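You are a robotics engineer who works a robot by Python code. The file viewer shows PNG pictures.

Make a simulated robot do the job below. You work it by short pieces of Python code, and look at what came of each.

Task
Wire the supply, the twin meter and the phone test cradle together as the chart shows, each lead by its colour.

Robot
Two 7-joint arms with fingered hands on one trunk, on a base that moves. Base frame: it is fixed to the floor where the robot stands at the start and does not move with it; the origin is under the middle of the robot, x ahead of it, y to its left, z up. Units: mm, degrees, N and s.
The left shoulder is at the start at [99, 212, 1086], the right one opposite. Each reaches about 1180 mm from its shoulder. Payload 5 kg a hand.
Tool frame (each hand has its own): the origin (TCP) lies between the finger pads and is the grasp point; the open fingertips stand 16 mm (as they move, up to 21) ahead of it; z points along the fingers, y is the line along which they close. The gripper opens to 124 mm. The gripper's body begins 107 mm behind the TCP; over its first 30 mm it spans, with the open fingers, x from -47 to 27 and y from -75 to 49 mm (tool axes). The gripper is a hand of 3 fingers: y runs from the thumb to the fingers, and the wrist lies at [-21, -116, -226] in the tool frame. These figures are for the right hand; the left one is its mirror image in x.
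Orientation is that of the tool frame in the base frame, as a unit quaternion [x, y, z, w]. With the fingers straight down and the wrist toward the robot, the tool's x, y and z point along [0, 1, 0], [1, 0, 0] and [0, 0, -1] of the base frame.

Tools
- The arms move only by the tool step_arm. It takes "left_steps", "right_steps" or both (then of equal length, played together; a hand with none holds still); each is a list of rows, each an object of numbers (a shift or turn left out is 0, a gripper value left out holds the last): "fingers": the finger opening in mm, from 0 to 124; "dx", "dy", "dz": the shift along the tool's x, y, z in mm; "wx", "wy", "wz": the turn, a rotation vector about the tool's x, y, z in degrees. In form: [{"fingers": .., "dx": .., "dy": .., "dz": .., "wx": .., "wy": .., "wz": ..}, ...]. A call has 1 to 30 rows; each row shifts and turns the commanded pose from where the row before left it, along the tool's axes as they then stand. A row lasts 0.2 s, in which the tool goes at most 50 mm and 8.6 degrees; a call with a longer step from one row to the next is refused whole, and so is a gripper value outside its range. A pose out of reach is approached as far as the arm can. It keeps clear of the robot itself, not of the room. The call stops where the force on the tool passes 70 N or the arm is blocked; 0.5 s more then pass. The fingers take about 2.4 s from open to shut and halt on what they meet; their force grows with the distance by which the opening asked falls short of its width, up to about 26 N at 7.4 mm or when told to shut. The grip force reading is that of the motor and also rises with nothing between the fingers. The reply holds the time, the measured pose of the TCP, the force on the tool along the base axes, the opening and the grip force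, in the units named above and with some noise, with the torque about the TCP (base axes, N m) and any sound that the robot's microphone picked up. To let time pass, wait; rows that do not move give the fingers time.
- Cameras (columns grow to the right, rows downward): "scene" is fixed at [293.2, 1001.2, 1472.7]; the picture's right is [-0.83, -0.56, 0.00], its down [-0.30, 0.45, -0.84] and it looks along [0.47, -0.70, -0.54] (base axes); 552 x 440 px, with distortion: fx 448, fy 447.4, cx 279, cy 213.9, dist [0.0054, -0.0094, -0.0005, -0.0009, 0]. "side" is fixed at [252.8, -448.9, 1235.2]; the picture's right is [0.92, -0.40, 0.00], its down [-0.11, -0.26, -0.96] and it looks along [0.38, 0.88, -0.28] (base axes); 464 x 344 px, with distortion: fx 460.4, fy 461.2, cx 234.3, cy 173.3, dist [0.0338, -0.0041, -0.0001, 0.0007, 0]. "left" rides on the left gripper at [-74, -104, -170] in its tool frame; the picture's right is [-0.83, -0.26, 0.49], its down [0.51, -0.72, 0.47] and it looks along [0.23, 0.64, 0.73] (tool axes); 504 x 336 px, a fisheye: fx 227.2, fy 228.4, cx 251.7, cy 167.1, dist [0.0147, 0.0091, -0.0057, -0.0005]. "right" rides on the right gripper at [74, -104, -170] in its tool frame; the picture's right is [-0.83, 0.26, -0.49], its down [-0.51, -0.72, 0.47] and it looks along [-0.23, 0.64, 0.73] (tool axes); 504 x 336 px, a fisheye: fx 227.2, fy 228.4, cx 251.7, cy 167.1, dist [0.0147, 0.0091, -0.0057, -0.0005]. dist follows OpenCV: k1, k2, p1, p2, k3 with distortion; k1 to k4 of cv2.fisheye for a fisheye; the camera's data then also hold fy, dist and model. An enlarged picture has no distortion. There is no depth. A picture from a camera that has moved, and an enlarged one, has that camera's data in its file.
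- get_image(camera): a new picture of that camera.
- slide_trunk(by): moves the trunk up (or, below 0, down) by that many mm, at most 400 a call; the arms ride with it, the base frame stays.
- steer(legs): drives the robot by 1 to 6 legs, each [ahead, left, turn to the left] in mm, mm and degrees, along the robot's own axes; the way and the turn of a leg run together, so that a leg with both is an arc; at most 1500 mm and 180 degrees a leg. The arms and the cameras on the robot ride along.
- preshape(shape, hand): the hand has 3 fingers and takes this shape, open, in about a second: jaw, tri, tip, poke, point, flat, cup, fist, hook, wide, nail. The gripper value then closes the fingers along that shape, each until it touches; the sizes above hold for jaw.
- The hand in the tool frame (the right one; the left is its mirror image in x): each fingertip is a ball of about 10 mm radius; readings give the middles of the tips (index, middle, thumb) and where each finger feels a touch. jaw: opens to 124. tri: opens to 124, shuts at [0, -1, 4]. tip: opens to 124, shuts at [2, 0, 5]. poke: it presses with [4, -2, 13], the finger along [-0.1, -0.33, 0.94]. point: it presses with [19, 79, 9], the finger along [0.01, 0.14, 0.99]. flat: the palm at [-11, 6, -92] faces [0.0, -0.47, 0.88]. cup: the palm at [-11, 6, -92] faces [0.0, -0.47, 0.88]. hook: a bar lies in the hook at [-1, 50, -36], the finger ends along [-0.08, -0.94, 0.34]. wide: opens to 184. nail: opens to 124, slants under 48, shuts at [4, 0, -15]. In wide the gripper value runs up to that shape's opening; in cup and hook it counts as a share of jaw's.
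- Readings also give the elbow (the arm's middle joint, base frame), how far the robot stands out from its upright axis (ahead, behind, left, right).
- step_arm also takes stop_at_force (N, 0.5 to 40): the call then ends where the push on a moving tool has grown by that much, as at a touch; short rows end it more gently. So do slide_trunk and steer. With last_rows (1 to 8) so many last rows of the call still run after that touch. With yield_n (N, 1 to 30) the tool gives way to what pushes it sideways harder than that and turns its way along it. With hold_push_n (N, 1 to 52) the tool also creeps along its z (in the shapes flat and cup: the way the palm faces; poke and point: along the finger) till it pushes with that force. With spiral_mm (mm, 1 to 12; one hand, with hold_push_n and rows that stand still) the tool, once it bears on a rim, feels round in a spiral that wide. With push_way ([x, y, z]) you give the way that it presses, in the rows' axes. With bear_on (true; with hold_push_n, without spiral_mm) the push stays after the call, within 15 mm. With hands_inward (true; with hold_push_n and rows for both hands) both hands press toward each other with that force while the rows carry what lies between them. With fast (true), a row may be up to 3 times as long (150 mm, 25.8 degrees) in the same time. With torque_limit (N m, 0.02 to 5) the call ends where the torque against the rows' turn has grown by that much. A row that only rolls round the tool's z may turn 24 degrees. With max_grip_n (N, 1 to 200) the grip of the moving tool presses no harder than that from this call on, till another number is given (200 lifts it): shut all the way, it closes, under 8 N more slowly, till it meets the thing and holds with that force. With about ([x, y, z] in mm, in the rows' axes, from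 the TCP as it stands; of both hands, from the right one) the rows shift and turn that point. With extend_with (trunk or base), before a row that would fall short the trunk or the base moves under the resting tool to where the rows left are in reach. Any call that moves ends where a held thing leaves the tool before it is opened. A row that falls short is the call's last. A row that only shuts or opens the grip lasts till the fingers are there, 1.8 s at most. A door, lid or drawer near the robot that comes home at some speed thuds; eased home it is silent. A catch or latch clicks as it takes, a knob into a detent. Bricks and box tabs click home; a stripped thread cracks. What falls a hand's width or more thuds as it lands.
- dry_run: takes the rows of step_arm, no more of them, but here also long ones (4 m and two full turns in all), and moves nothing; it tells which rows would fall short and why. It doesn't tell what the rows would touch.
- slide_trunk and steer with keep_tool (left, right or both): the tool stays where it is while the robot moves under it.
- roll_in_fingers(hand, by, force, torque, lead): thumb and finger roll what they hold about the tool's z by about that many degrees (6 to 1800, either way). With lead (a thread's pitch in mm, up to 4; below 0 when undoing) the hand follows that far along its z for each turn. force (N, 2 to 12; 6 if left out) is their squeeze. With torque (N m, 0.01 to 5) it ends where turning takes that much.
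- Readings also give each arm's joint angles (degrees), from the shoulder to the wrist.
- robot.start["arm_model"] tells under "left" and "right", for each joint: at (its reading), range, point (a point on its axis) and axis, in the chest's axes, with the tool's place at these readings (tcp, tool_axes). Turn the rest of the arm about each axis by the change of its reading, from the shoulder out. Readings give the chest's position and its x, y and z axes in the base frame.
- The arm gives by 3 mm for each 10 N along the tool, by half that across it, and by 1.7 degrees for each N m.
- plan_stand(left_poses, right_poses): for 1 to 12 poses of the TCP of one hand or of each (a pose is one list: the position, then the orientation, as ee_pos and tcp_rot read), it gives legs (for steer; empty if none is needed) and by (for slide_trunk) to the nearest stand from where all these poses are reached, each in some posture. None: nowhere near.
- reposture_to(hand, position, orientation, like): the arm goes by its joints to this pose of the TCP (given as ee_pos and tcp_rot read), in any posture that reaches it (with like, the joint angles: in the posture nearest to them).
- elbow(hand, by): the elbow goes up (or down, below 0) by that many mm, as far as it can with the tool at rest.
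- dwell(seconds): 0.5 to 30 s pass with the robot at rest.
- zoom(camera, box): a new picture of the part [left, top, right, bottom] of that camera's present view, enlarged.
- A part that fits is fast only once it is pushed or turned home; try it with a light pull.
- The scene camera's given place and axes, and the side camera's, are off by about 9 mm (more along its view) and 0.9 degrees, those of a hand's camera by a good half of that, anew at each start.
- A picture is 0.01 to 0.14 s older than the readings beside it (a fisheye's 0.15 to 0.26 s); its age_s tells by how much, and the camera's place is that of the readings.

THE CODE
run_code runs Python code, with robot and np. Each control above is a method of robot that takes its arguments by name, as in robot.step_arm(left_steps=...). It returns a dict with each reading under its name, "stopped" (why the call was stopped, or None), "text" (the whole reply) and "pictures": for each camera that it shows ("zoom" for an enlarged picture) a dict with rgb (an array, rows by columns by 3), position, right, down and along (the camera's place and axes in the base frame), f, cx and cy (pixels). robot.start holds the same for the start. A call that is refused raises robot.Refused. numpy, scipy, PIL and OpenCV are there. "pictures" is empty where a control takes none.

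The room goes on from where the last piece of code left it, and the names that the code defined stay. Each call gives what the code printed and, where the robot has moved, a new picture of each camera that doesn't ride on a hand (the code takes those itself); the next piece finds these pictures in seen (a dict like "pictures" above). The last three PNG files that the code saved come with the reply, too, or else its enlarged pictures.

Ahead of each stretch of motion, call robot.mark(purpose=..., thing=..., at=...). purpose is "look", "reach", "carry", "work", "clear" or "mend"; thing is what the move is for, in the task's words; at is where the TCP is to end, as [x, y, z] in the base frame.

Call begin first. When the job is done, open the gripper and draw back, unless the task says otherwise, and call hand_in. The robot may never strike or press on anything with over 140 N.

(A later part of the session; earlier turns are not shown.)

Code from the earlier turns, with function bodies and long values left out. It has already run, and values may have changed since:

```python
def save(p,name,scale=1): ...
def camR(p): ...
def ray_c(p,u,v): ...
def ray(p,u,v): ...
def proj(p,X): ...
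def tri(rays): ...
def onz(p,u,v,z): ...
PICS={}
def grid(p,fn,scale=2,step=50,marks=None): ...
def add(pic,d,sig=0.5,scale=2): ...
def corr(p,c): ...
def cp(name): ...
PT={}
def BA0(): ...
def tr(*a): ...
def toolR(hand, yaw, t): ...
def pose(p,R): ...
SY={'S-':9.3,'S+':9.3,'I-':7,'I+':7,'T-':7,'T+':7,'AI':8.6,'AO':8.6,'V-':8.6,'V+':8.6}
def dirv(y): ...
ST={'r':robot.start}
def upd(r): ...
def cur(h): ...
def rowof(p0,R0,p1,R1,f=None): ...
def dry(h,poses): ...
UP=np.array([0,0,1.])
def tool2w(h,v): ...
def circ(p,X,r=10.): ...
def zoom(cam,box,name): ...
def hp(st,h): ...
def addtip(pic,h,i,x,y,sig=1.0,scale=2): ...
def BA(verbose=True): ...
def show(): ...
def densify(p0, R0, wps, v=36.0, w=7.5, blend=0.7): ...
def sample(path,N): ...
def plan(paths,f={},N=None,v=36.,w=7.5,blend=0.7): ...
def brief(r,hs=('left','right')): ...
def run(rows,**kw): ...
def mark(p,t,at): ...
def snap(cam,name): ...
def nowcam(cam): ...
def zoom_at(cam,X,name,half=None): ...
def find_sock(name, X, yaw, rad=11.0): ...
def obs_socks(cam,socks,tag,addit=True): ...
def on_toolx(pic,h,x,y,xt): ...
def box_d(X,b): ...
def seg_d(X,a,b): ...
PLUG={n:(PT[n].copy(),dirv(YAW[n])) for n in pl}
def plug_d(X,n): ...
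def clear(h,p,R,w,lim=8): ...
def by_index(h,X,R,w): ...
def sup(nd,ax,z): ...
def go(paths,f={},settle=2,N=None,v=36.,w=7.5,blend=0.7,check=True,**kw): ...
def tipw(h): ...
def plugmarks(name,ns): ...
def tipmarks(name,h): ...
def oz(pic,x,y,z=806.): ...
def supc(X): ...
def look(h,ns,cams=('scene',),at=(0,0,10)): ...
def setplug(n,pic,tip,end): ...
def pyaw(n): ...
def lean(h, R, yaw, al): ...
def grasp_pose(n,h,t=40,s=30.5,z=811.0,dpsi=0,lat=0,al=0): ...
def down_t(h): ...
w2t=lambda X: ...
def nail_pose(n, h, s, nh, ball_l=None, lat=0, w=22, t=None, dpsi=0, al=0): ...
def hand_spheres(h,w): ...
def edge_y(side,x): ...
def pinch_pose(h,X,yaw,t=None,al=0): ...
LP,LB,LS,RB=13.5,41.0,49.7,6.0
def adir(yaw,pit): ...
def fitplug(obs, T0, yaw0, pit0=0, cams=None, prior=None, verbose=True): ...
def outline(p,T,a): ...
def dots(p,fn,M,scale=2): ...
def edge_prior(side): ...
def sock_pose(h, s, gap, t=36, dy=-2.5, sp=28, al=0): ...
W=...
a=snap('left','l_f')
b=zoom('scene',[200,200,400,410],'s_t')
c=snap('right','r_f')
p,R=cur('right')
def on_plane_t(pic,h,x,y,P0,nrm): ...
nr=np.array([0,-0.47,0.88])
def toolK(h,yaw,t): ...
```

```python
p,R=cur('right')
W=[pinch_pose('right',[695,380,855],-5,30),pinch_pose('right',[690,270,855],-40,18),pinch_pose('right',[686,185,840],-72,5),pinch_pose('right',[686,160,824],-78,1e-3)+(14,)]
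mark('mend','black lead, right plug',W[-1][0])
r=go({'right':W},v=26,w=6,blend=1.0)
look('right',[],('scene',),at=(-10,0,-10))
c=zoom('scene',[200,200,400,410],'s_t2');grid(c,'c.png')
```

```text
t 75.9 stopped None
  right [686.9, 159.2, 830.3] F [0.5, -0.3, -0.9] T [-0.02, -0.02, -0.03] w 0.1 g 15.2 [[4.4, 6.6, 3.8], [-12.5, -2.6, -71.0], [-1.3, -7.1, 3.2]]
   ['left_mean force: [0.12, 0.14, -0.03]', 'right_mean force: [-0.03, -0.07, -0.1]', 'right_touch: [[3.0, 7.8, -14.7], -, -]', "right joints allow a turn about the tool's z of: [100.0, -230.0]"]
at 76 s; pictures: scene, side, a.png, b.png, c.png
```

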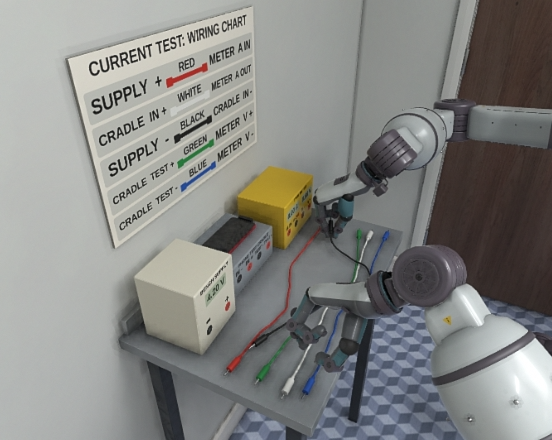

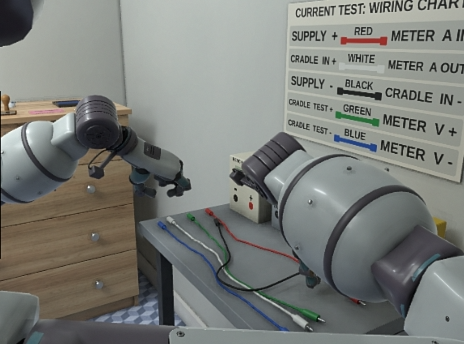

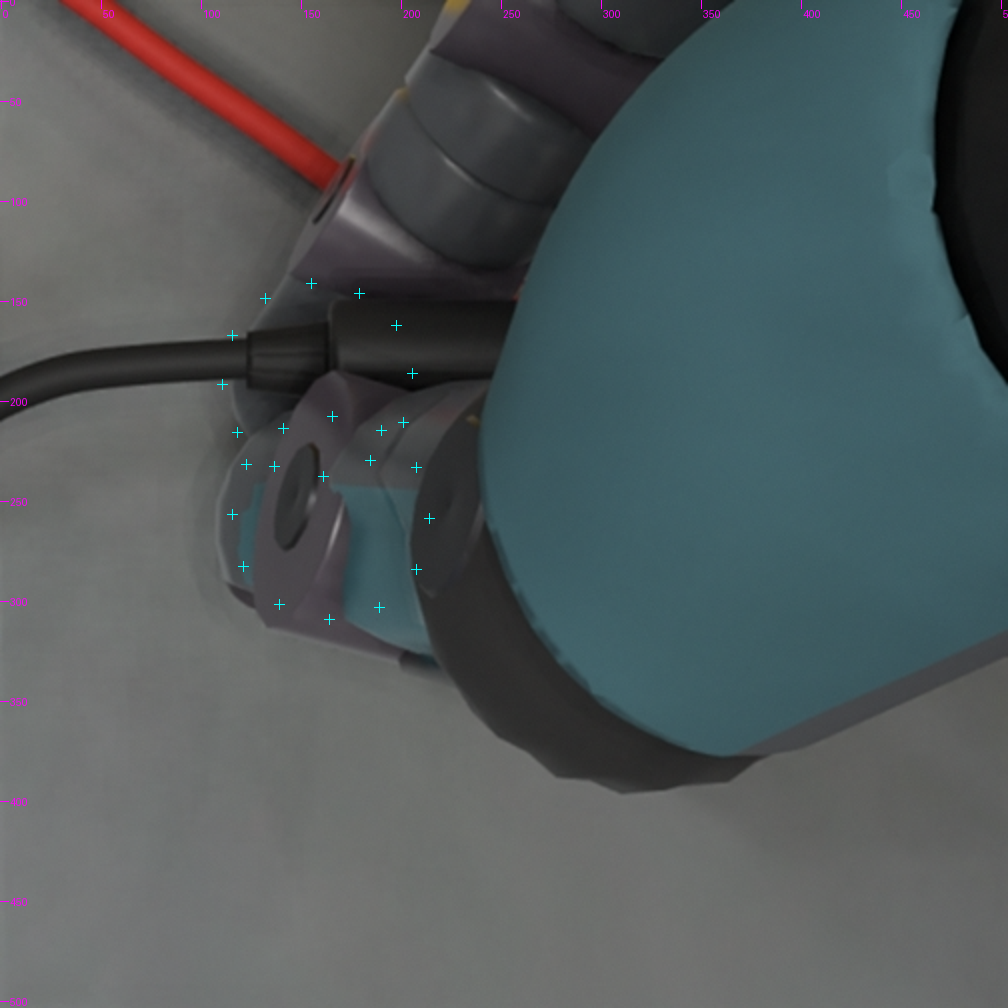

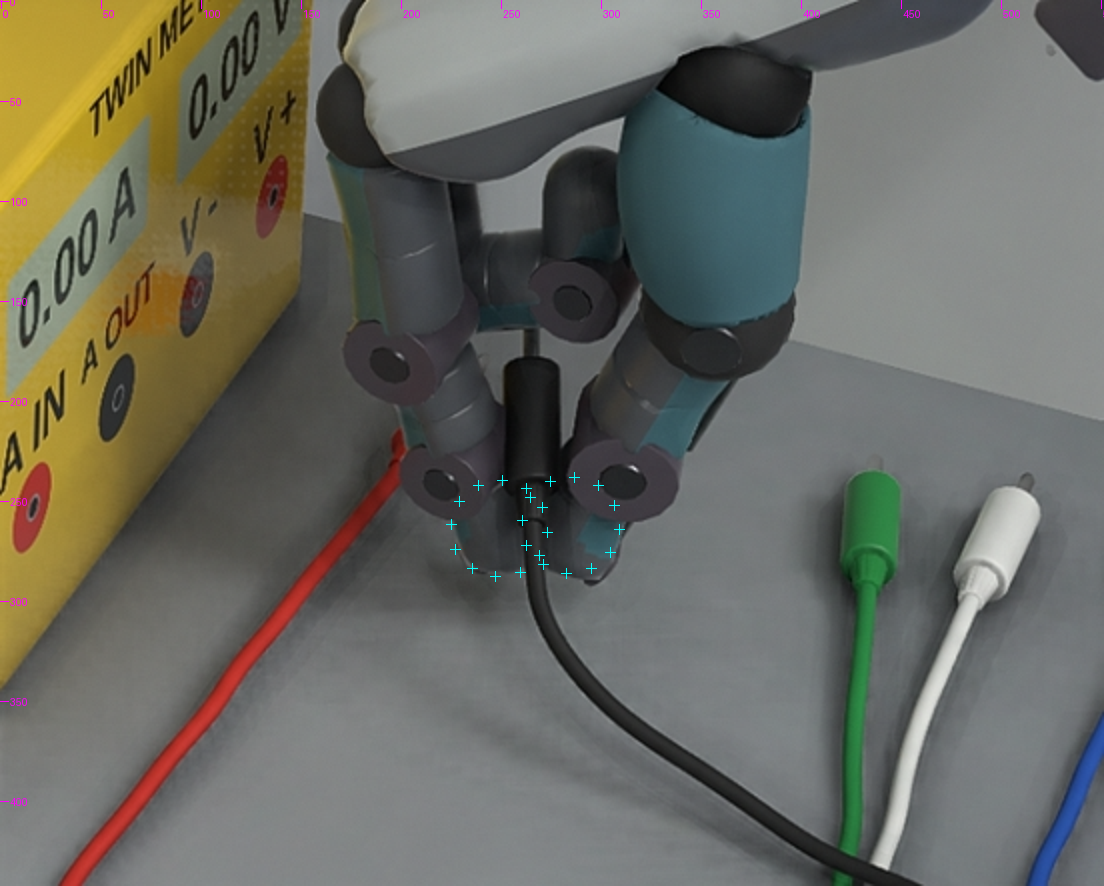

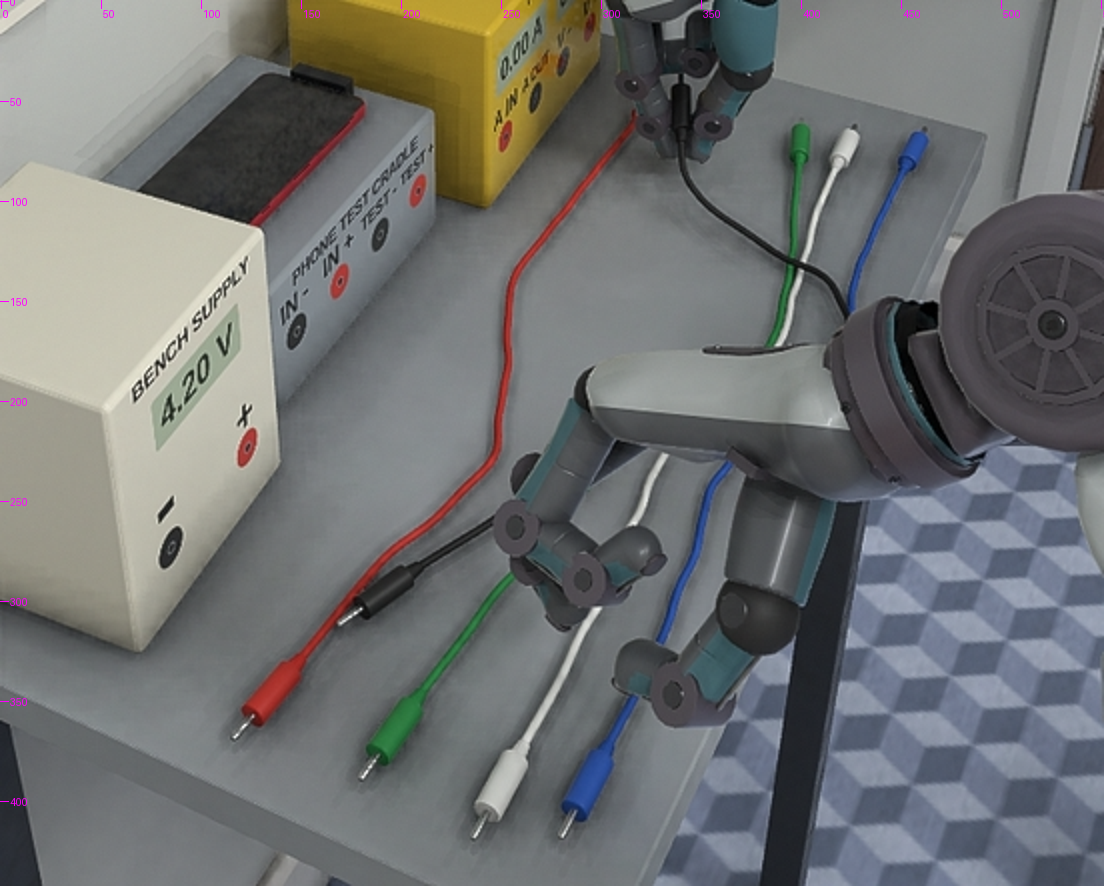

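```python
p,R=cur('right')
p1=p+np.array([1,-4,-9.]);p2=p1+np.array([-2,-8,32.])
mark('mend','black lead, right plug',p2)
rows={'right_steps':plan({'right':[(p1,R)]},N=2,blend=0)['right_steps']+[{'fingers':34.0},{'dx':0.0}]+[rowof(p1,R,p1+(p2-p1)/3,R)]*3}
r=run(rows,max_grip_n=200)
r=upd(robot.preshape(shape='nail',hand='right'))
r=upd(robot.dwell(seconds=0.5));brief(r,['right'])
look('right',[],('scene','side'),at=(-10,0,40))
```

```text
t 79.0 stopped None
  right [684.4, 148.0, 852.4] F [0.4, -1.2, -0.2] T [0.02, 0.0, 0.02] w 35.6 g 0.0 [[1.8, 27.0, 4.7], [-12.6, -3.9, -57.3], [0.3, -28.0, 4.2]]
   ["right joints allow a turn about the tool's z of: [100.0, -230.0]"]
t 80.4 stopped None
  right [684.8, 148.1, 852.5] F [0.5, -0.3, 0.1] T [-0.02, -0.03, 0.04] w 124.2 g 0.1 [[0.0, 71.0, 2.7], [-12.6, -3.9, -57.3], [-0.7, -72.9, 2.4]]
   ['left_mean force: [0.26, -0.19, 0.0]', 'right_mean force: [-0.34, -0.19, -0.02]']
at 80 s; pictures: scene, side, a.png, b.png, c.png
```

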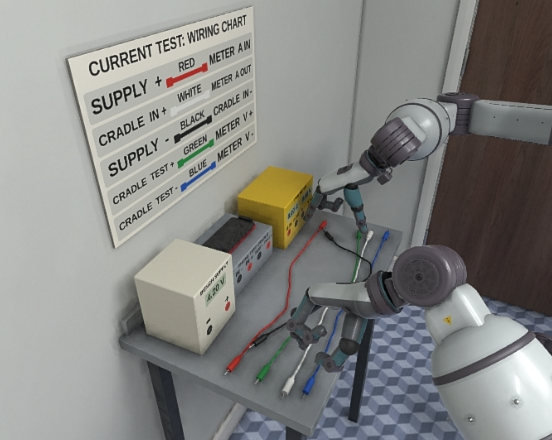

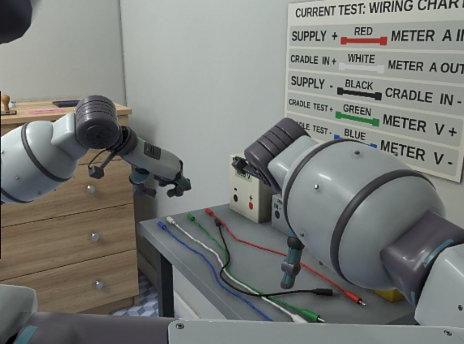

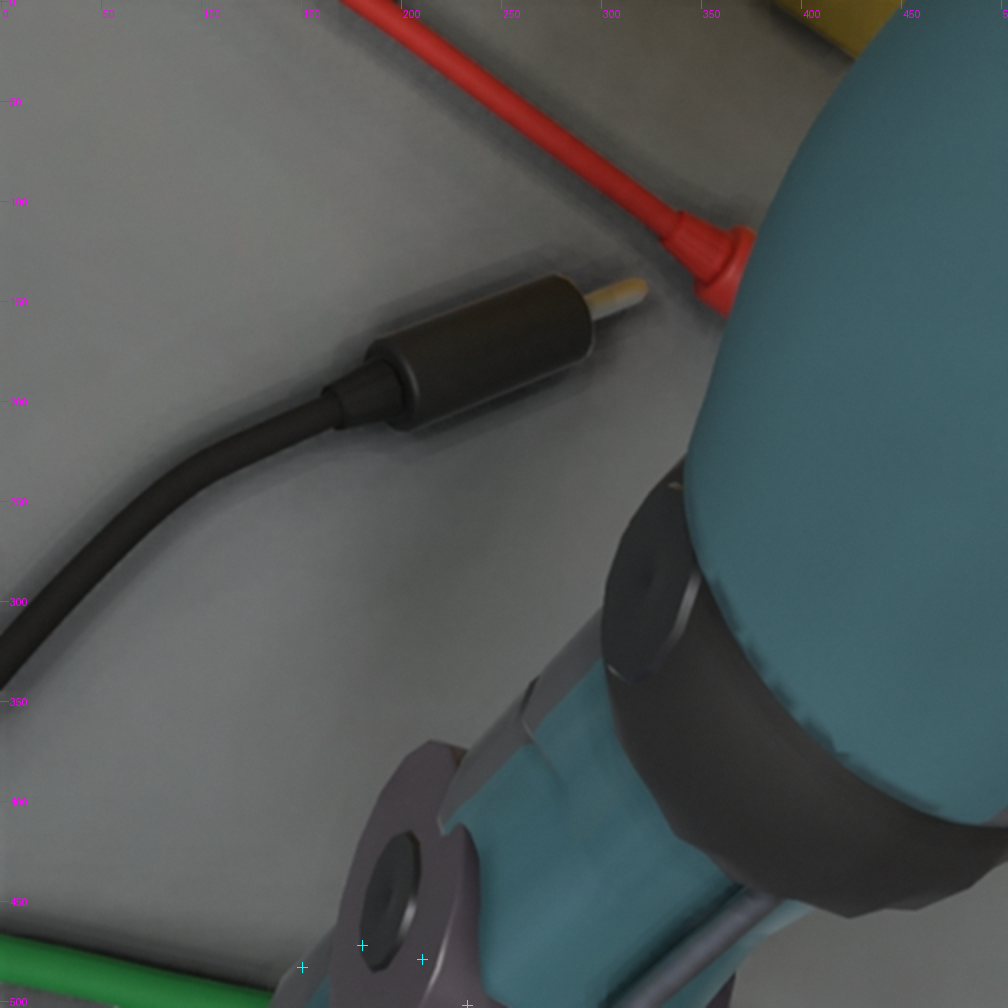

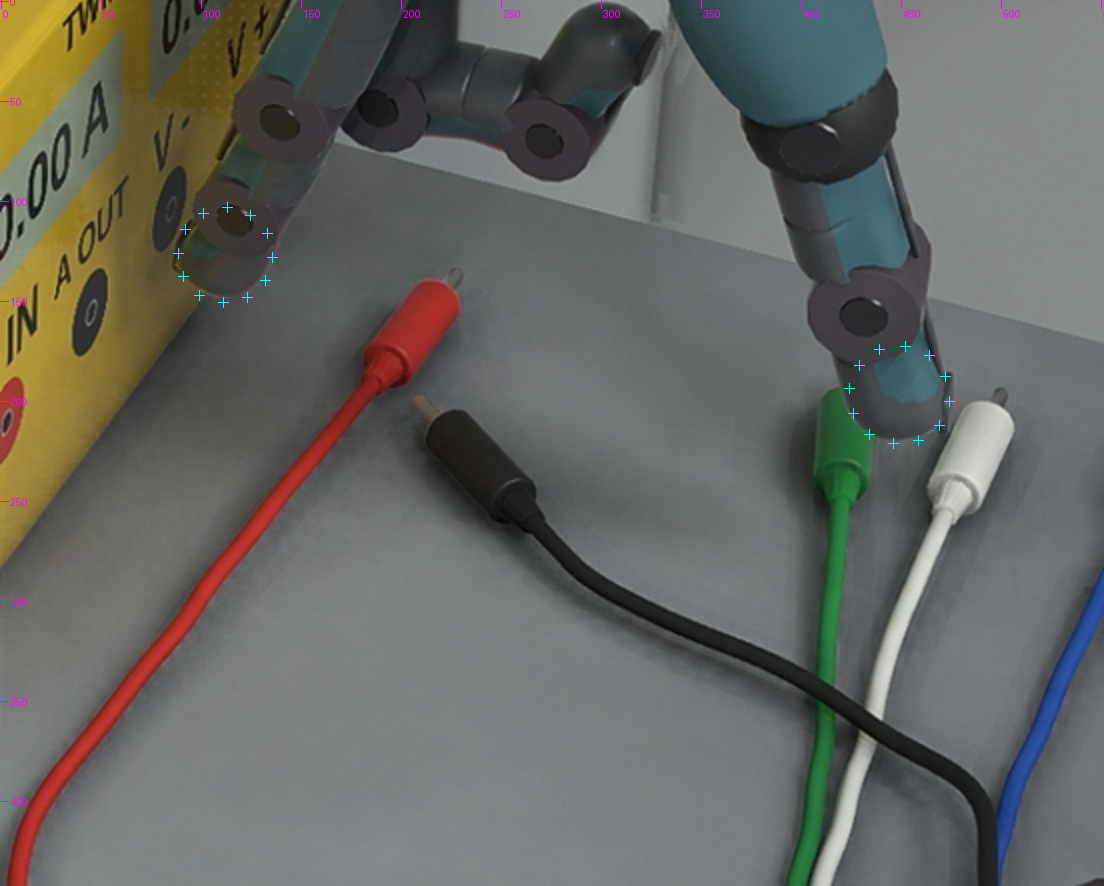

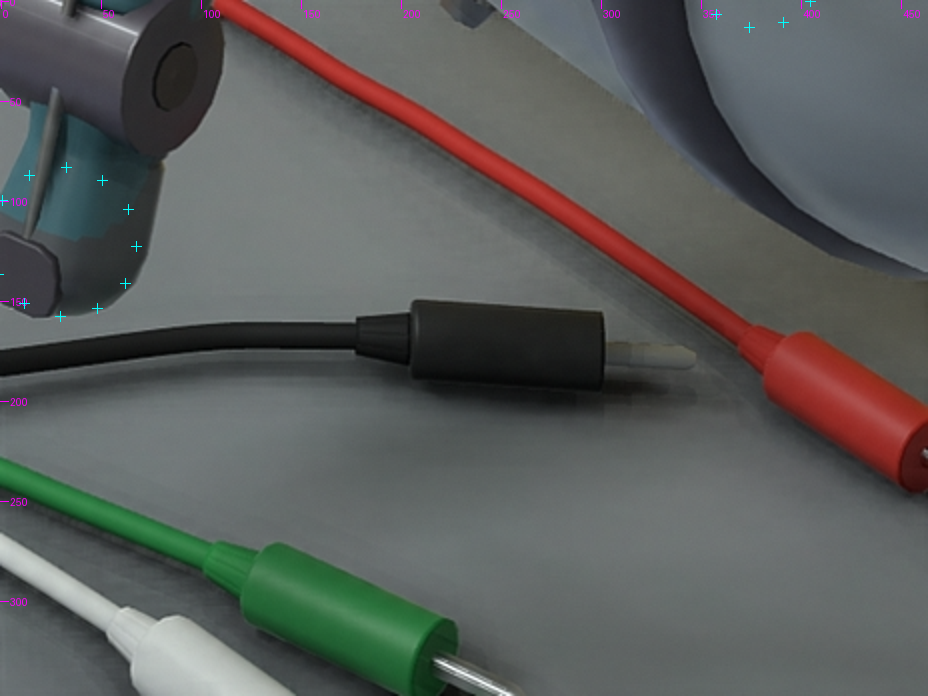

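```python
LB=41.5;RB=5.6
flat=lambda T,a:np.array([(T[2]-805.6)/0.3,((T-a*45)[2]-805.6)/0.3])
T,a=fitplug([('d_t',0,697,357),('d_t',LS,357,335),('d_t',LP,604,350),('d_t',LB,411,339),('s_t',0,417,397),('s_t',LS,535,525),('r_t',0,648,286),('r_t',LS,332,408)],np.array([720,140,806.]),-35,prior=flat)
PLUG['kR']=(T,a);setplug('rR','s_t',(458,271),(373,387))
def nail_spheres(h,w):
    k=(w-24)/2
    S={'ib':(5,21.5+k,-14.7,10),'inail':(5,17.5+k,-5.5,2.5),'imid':(5.5,29+k,-18.5,10),'dip':(6,37+k,-22,11.5),'pip':(7,55+k*.6,-46,12),'mcp':(10,40,-99,14),
       'mpip':(-14,40,-36,12.5),'mmcp':(-17,38,-99,14),'palm':(-28,9,-116,15),'palm2':(-29,-20,-130,16),'palm3':(10,0,-120,16),'mdip':(-13.5,3,-38,11.5),
       'tb':(3.3,-22-k,-16,11),'tnail':(3.3,-16.5-k,-5.5,2.5),'tmid':(2.6,-35-k,-20,11),'tip':(2,-48-k,-24,12),'tmp':(2,-55-k*.5,-65,16),'tbase':(9,-40,-100,21),'body':(-15,-55,-150,40),'cam':(74,-104,-170,28),'wrist':(-21,-116,-226,60)}
    m=1 if h=='right' else -1
    return {n:(np.array([v[0]*m,v[1],v[2]]),v[3]) for n,v in S.items()}
hand_spheres=nail_spheres
PIN={'left':np.array([-4.3,0,-15.3]),'right':np.array([4.3,0,-15.3])}
TILT=1e-3
P_=nail_pose('kR','right',35,0,w=21);print(clear('right',*P_,21,8))
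P1=nail_pose('kR','right',35,16,w=21)
mark('reach','black lead, right plug',P_[0])
rows={'right_steps':[{'fingers':21.0}]+[{'dx':0.0}]*2+plan({'right':[(P1[0]+UP*18,P1[1]),P1]},N=8)['right_steps']+[{'dx':0.0}]*3}
print(robot.dry_run(**rows)['text'])
```

```text
tip [723.01 130.95 806.03] yaw -31.7 pitch 0.4 sd [0.2  0.25 0.21 0.45 0.36] res [-0.2  0.7 -0.2  0.8 -0.1  1.1  0.4  0.5  0.2  0.4 -0.9 -0.8 -0.9  0.5 -0.3 -0.2  0.1  0. ]
rR [739.42  82.5  806.  ] len 50.6 yaw -82.7
[(0.9, 'inail', 'table'), (0.9, 'tnail', 'table'), (2.6, 'ib', 'table'), (2.9, 'tb', 'table'), (5.0, 'tb', 'kR'), (5.1, 'ib', 'kR'), (6.4, 'imid', 'table'), (6.7, 'tnail', 'kR'), (6.9, 'tmid', 'table'), (7.7, 'inail', 'kR')]
every row is in reach
right fingertips at the last pose, as now bent (base frame): [[735.0, 207.0, 812.0], [707.0, 136.0, 871.0], [660.0, 84.0, 812.0]]
at 80 s; pictures: scene, side
```

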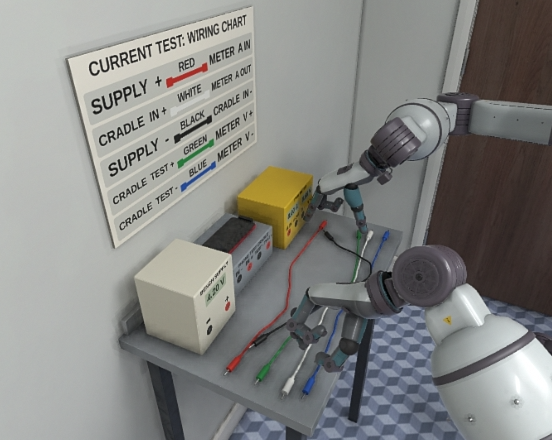

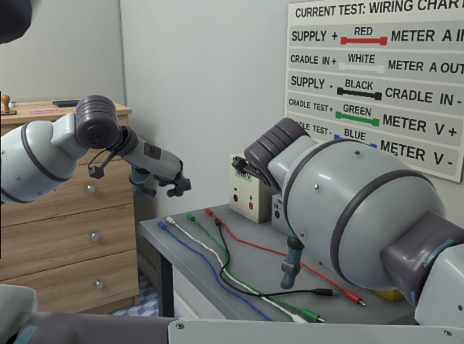

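```python
r=go({'right':[(P1[0]+UP*30,P1[1]),(P1[0],P1[1],8)]},f={'right':21},w=5.5,settle=3)
print(cur('right')[0]-P1[0])
look('right',['kR'],('scene','side'),at=(0,0,0))
```

```text
t 83.9 stopped None
  right [697.4, 147.0, 814.8] F [-0.4, 0.1, -0.4] T [-0.01, 0.0, -0.01] w 21.2 g 0.1 [[4.8, 20.5, -15.3], [-12.6, -3.9, -57.3], [2.9, -21.0, -15.8]]
   ['left_mean force: [0.02, 0.27, -0.02]', 'right_mean force: [0.11, -0.16, 0.11]', "right joints allow a turn about the tool's z of: [150.0, -190.0]"]
[ 0.52 -0.06  0.9 ]
at 84 s; pictures: scene, side, a.png, b.png, c.png
```

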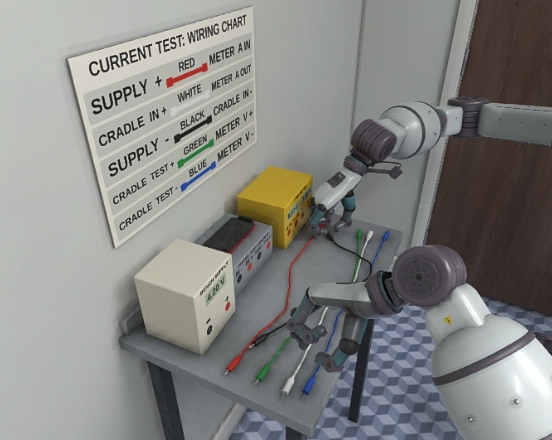

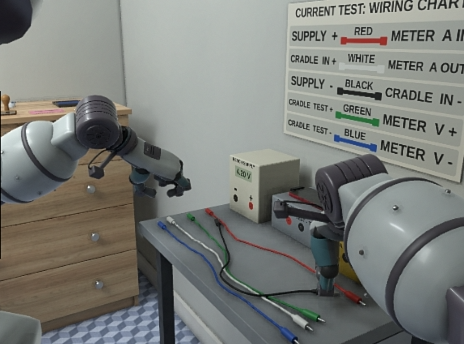

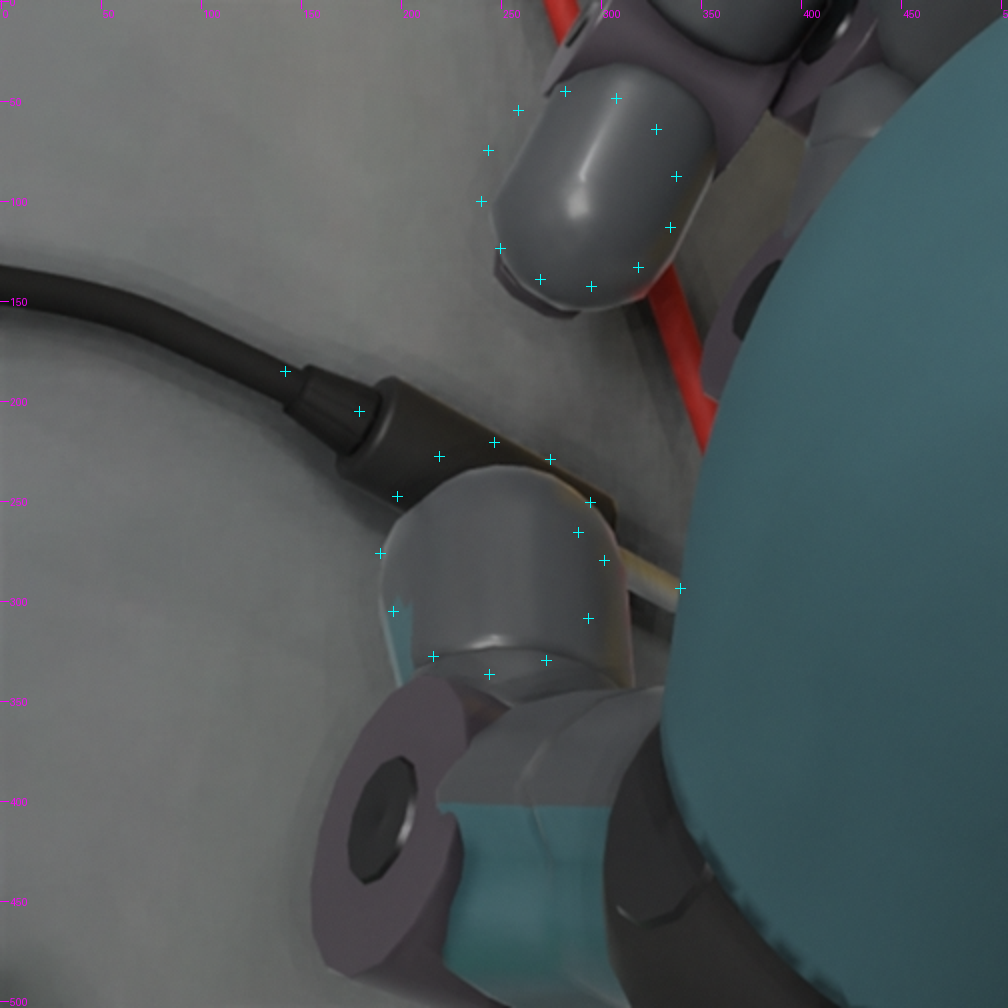

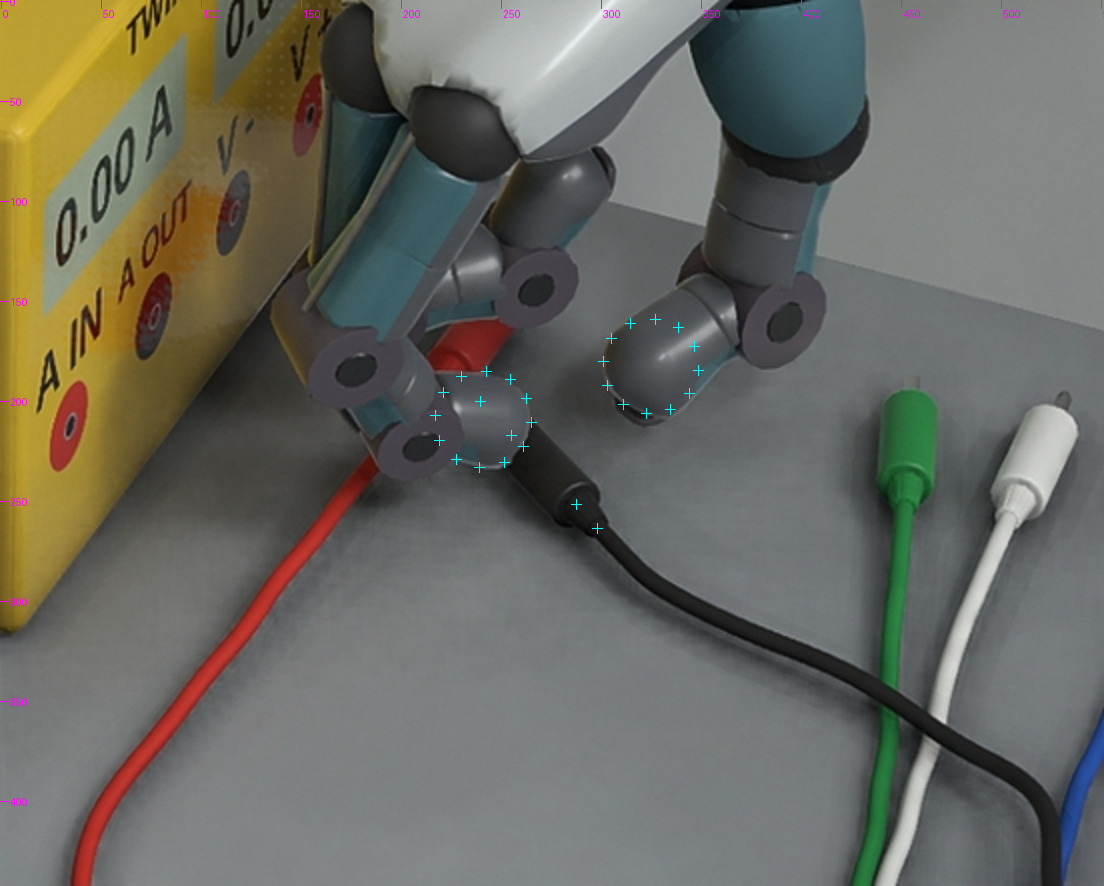

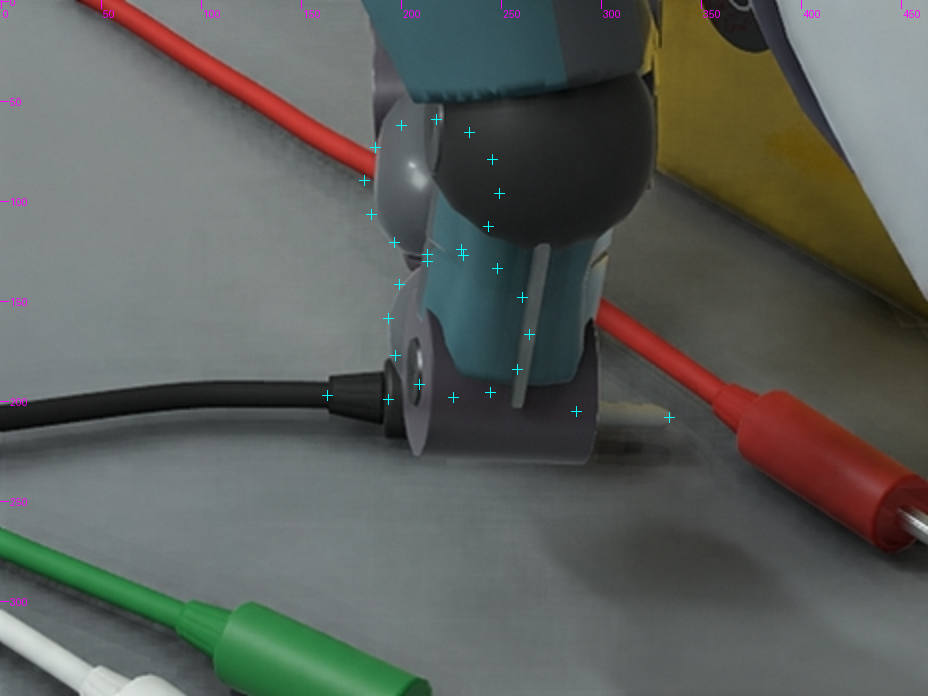

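```python
P_=nail_pose('kR','right',35.5,2.5,w=21)
mark('reach','black lead, right plug',P_[0])
r=go({'right':[P_]},v=7,blend=0.3,settle=0,stop_at_force=4)
r=run({'right_steps':[{'dx':0.0}]*4},hold_push_n=3)
print(tipw('right'))
r=run({'right_steps':[{'fingers':0.0},{'dx':0.0},{'dx':0.0},{'dx':0.0}]},max_grip_n=5,hold_push_n=3)
print(tipw('right'))
look('right',['kR'],('scene','side'),at=(0,0,-5))
```

```text
t 84.9 stopped None
  right [697.8, 146.0, 800.5] F [0.2, -0.2, 0.2] T [-0.04, 0.01, -0.02] w 21.2 g 0.2 [[4.8, 20.5, -15.3], [-12.6, -3.9, -57.3], [2.9, -21.0, -15.8]]
   ["right joints allow a turn about the tool's z of: [150.0, -190.0]"]
t 86.0 stopped None
  right [697.5, 145.8, 796.4] F [-0.9, -0.5, -0.4] T [0.0, 0.02, -0.02] w 21.2 g 0.0 [[4.8, 20.5, -15.3], [-12.6, -3.9, -57.3], [2.9, -21.0, -15.8]]
   ['left_mean force: [0.17, 0.2, -0.12]', 'right_mean force: [-0.08, -0.03, -0.25]', "right joints allow a turn about the tool's z of: [150.0, -190.0]"]
[array([704.15, 165.74, 811.75]), array([705.9 , 135.8 , 853.73]), array([683.9 , 129.47, 812.13])]
t 88.3 stopped None
  right [697.1, 147.3, 795.1] F [-0.5, 0.1, 3.0] T [0.01, 0.0, -0.06] w 6.2 g 4.7 [[6.3, 12.4, -14.7], [-12.6, -3.6, -69.1], [3.8, -15.8, -17.0]]
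   ['left_mean force: [-0.19, 0.17, -0.21]', 'right_mean force: [0.09, 0.02, 3.55]', 'right_touch: [[7.3, 5.3, -9.6], -, [3.8, -6.6, -13.5]]', "right joints allow a turn about the tool's z of: [150.0, -190.0]"]
[array([698.24, 161.14, 809.82]), array([705.74, 137.51, 864.21]), array([685.5 , 135.85, 812.06])]
at 88 s; pictures: scene, side, a.png, b.png, c.png
```

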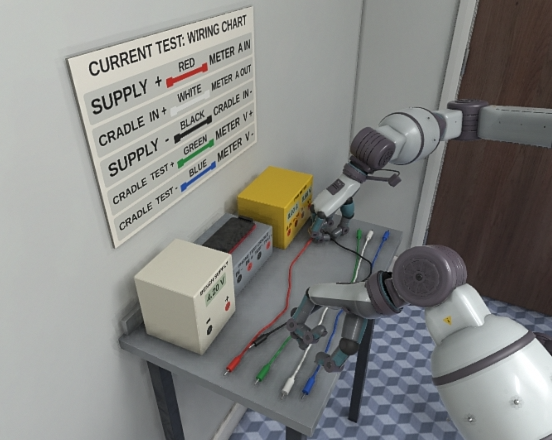

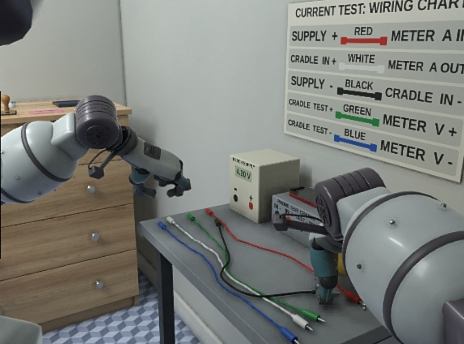

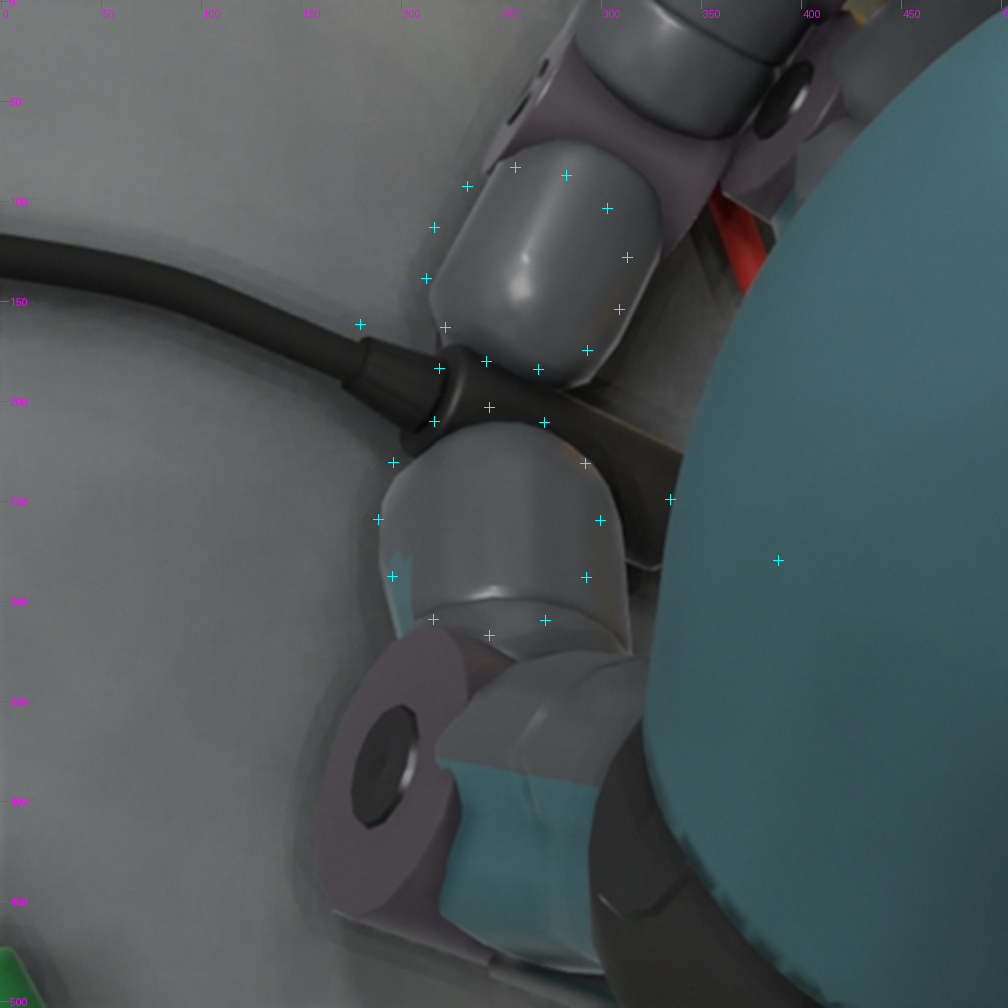

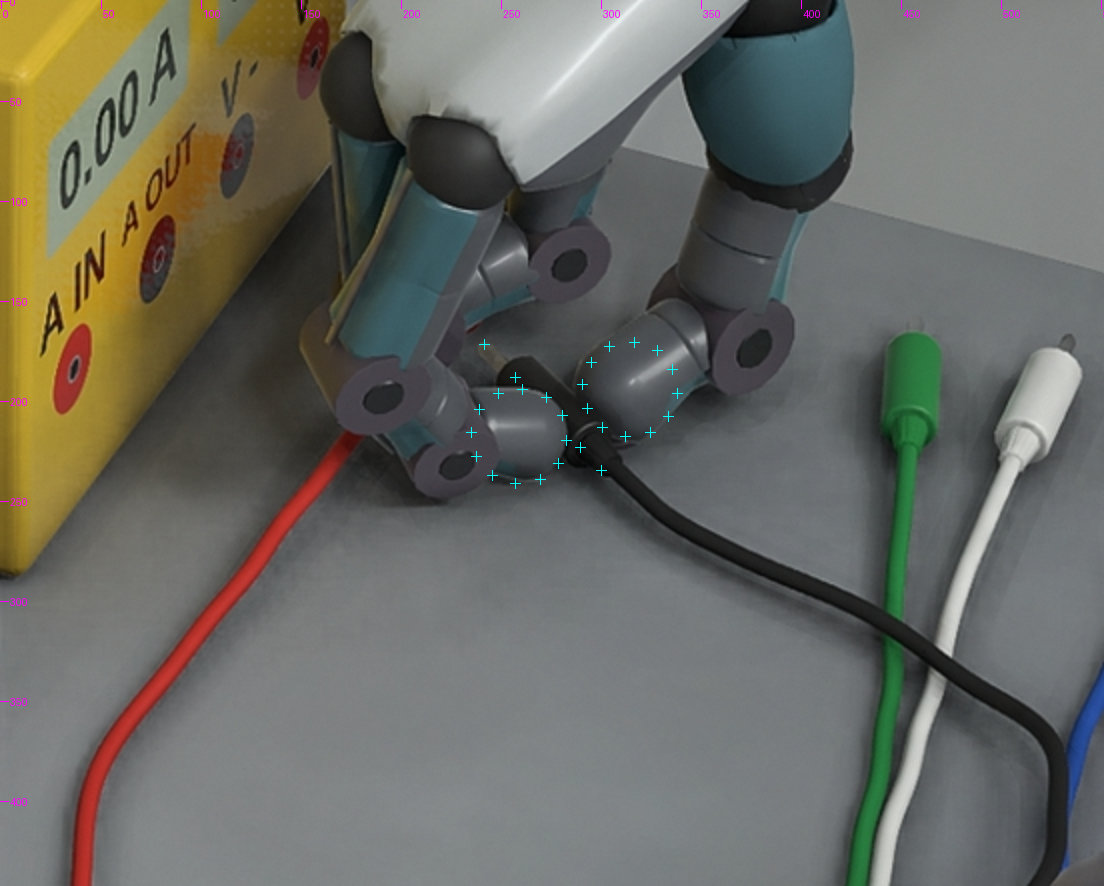

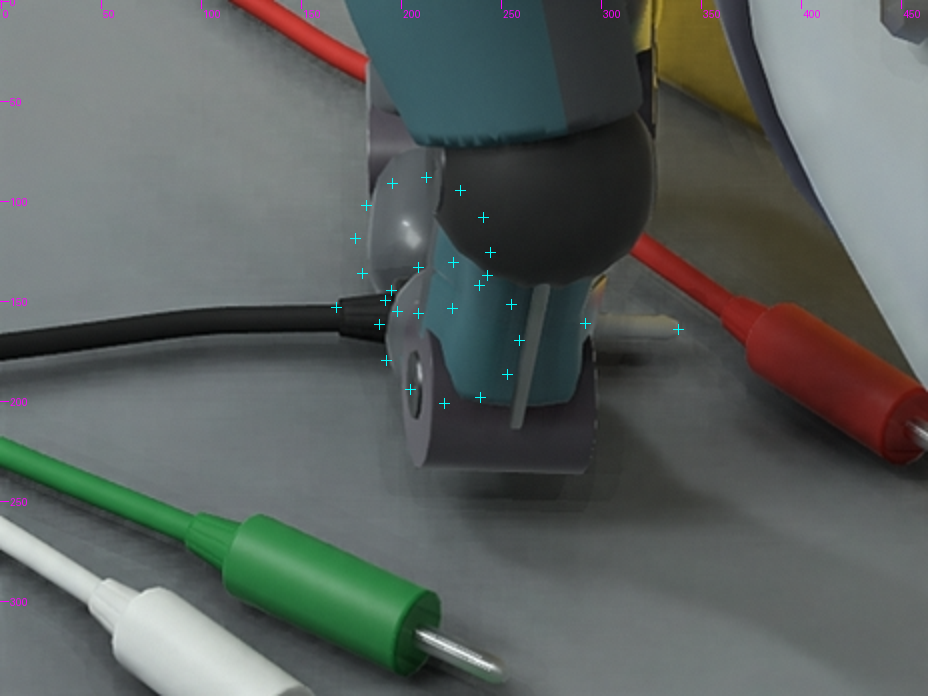

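```python
p,R=cur('right');p1=p+UP*32
mark('carry','black lead, right plug',p1)
r=go({'right':[(p1,R,8)]},blend=0.4,settle=3)
look('right',[],('scene','side'),at=(0,0,-5))
```

```text
t 90.1 stopped None
  right [698.3, 146.6, 825.8] F [-0.6, 0.2, 0.3] T [-0.03, 0.04, 0.0] w 5.7 g 4.9 [[6.6, 11.9, -13.3], [-12.6, -3.6, -69.1], [3.8, -15.8, -17.0]]
   ['left_mean force: [-0.12, -0.07, 0.07]', 'right_mean force: [0.22, -0.11, -0.51]', 'right_touch: [[5.4, 4.2, -13.0], -, [3.0, -6.0, -13.1]]', "right joints allow a turn about the tool's z of: [150.0, -190.0]"]
at 90 s; pictures: scene, side, a.png, b.png, c.png
```

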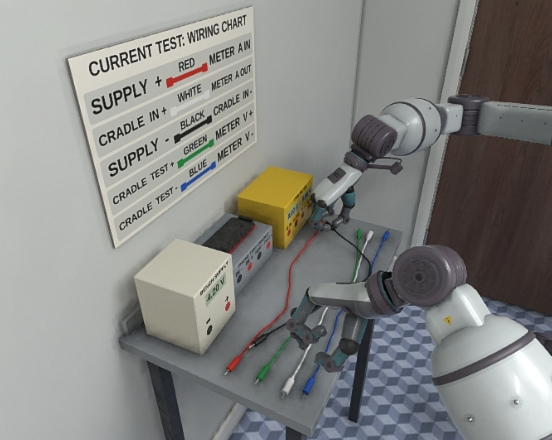

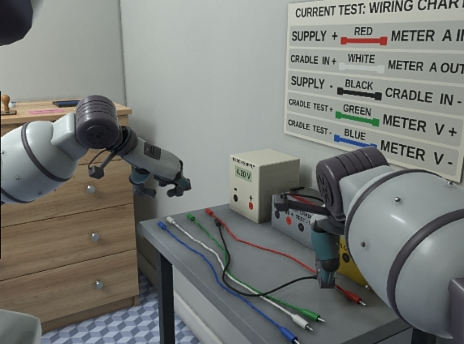

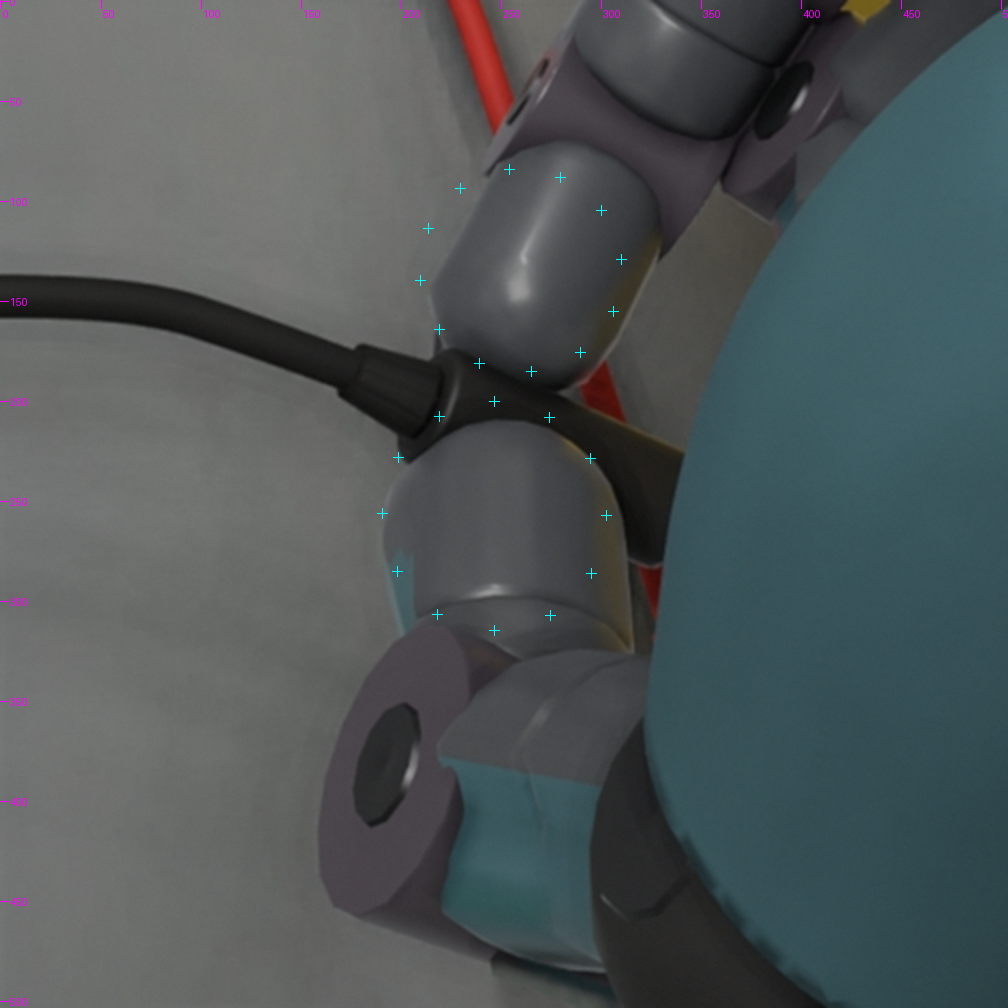

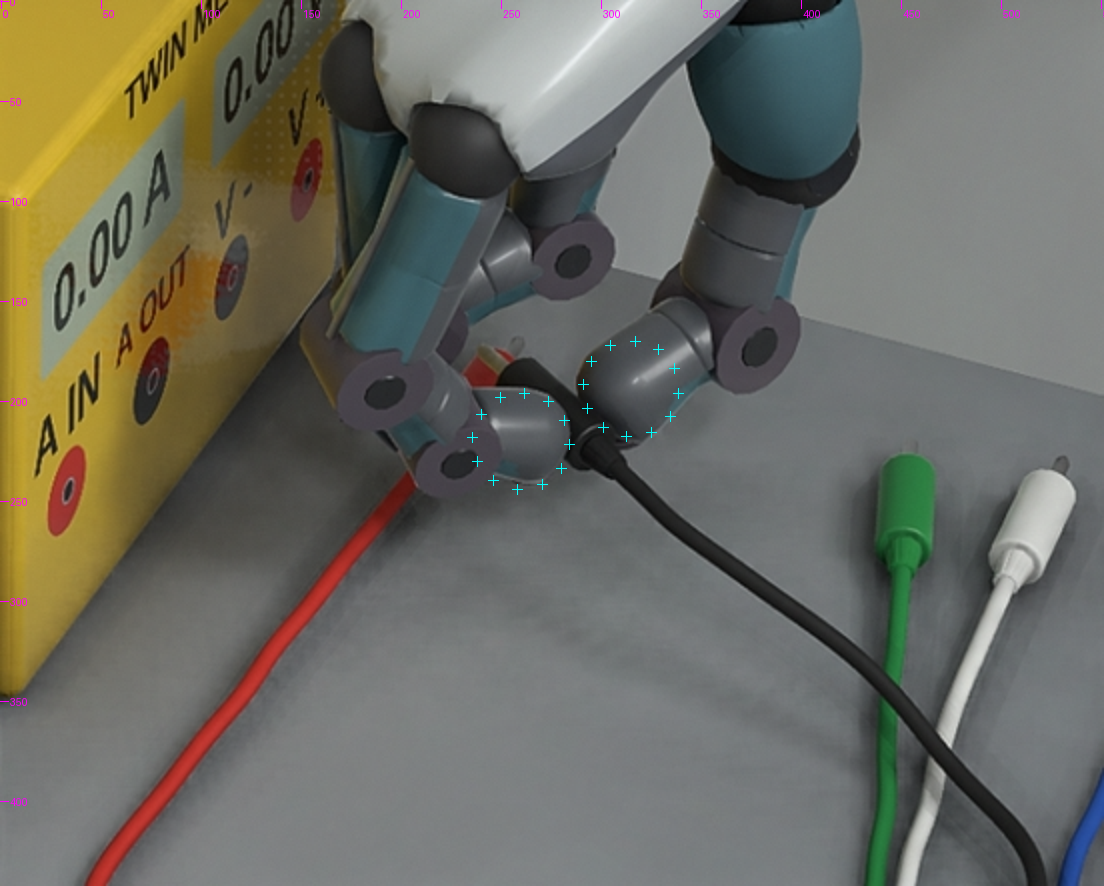

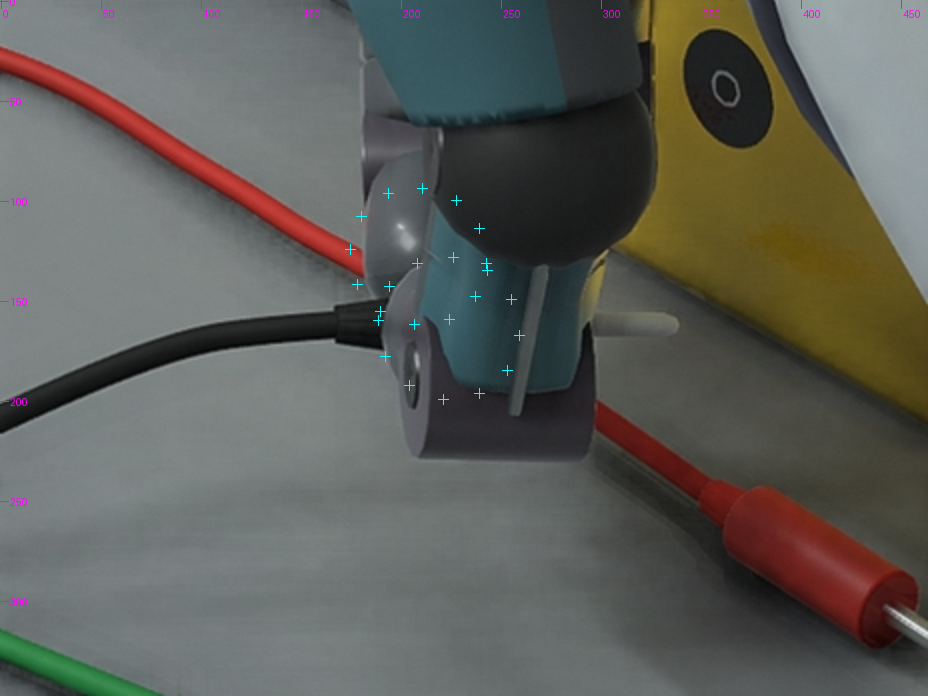

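```python
PICS['r_A']=PICS['r_t'];PICS['d_A']=PICS['d_t'];PICS['s_A']=PICS['s_t']
T,a=fitplug([('d_A',0,679,325),('d_A',LS,335,325),('s_A',0,478,346),('s_A',LS,615,470),('r_A',LS,349,372),('r_A',LB,428,402),('r_A','e',590,402),('r_A','e',680,451)],np.array([724,131,836.]),-31)
p,R=cur('right');print('in tool',R.T@(T-p),R.T@a)
r=upd(robot.dwell(seconds=3));brief(r,['right'])
look('right',[],('side',),at=(0,0,-5))
```

```text
tip [724.65 130.57 836.51] yaw -26.1 pitch 1.9 sd [0.23 0.28 0.32 0.53 0.52] res [ 0.8  0.9  1.8  2.   1.6  0.3  1.4 -0.6 -0.9 -1.5 -0.9 -0.4  1.  -2.4]
in tool [-30.88   0.29 -10.6 ] [-0.99  0.1  -0.03]
t 93.1 stopped None
  right [698.2, 146.6, 825.7] F [-0.4, -0.6, 0.1] T [0.01, 0.0, -0.01] w 5.6 g 4.6 [[6.6, 11.1, -15.3], [-12.6, -3.6, -69.1], [3.8, -15.8, -17.0]]
   ['left_mean force: [-0.02, 0.1, 0.23]', 'right_mean force: [0.13, 0.15, -0.13]', 'right_touch: [[4.4, 3.5, -11.4], -, [3.0, -7.2, -13.6]]']
at 93 s; pictures: scene, side, a.png, b.png
```

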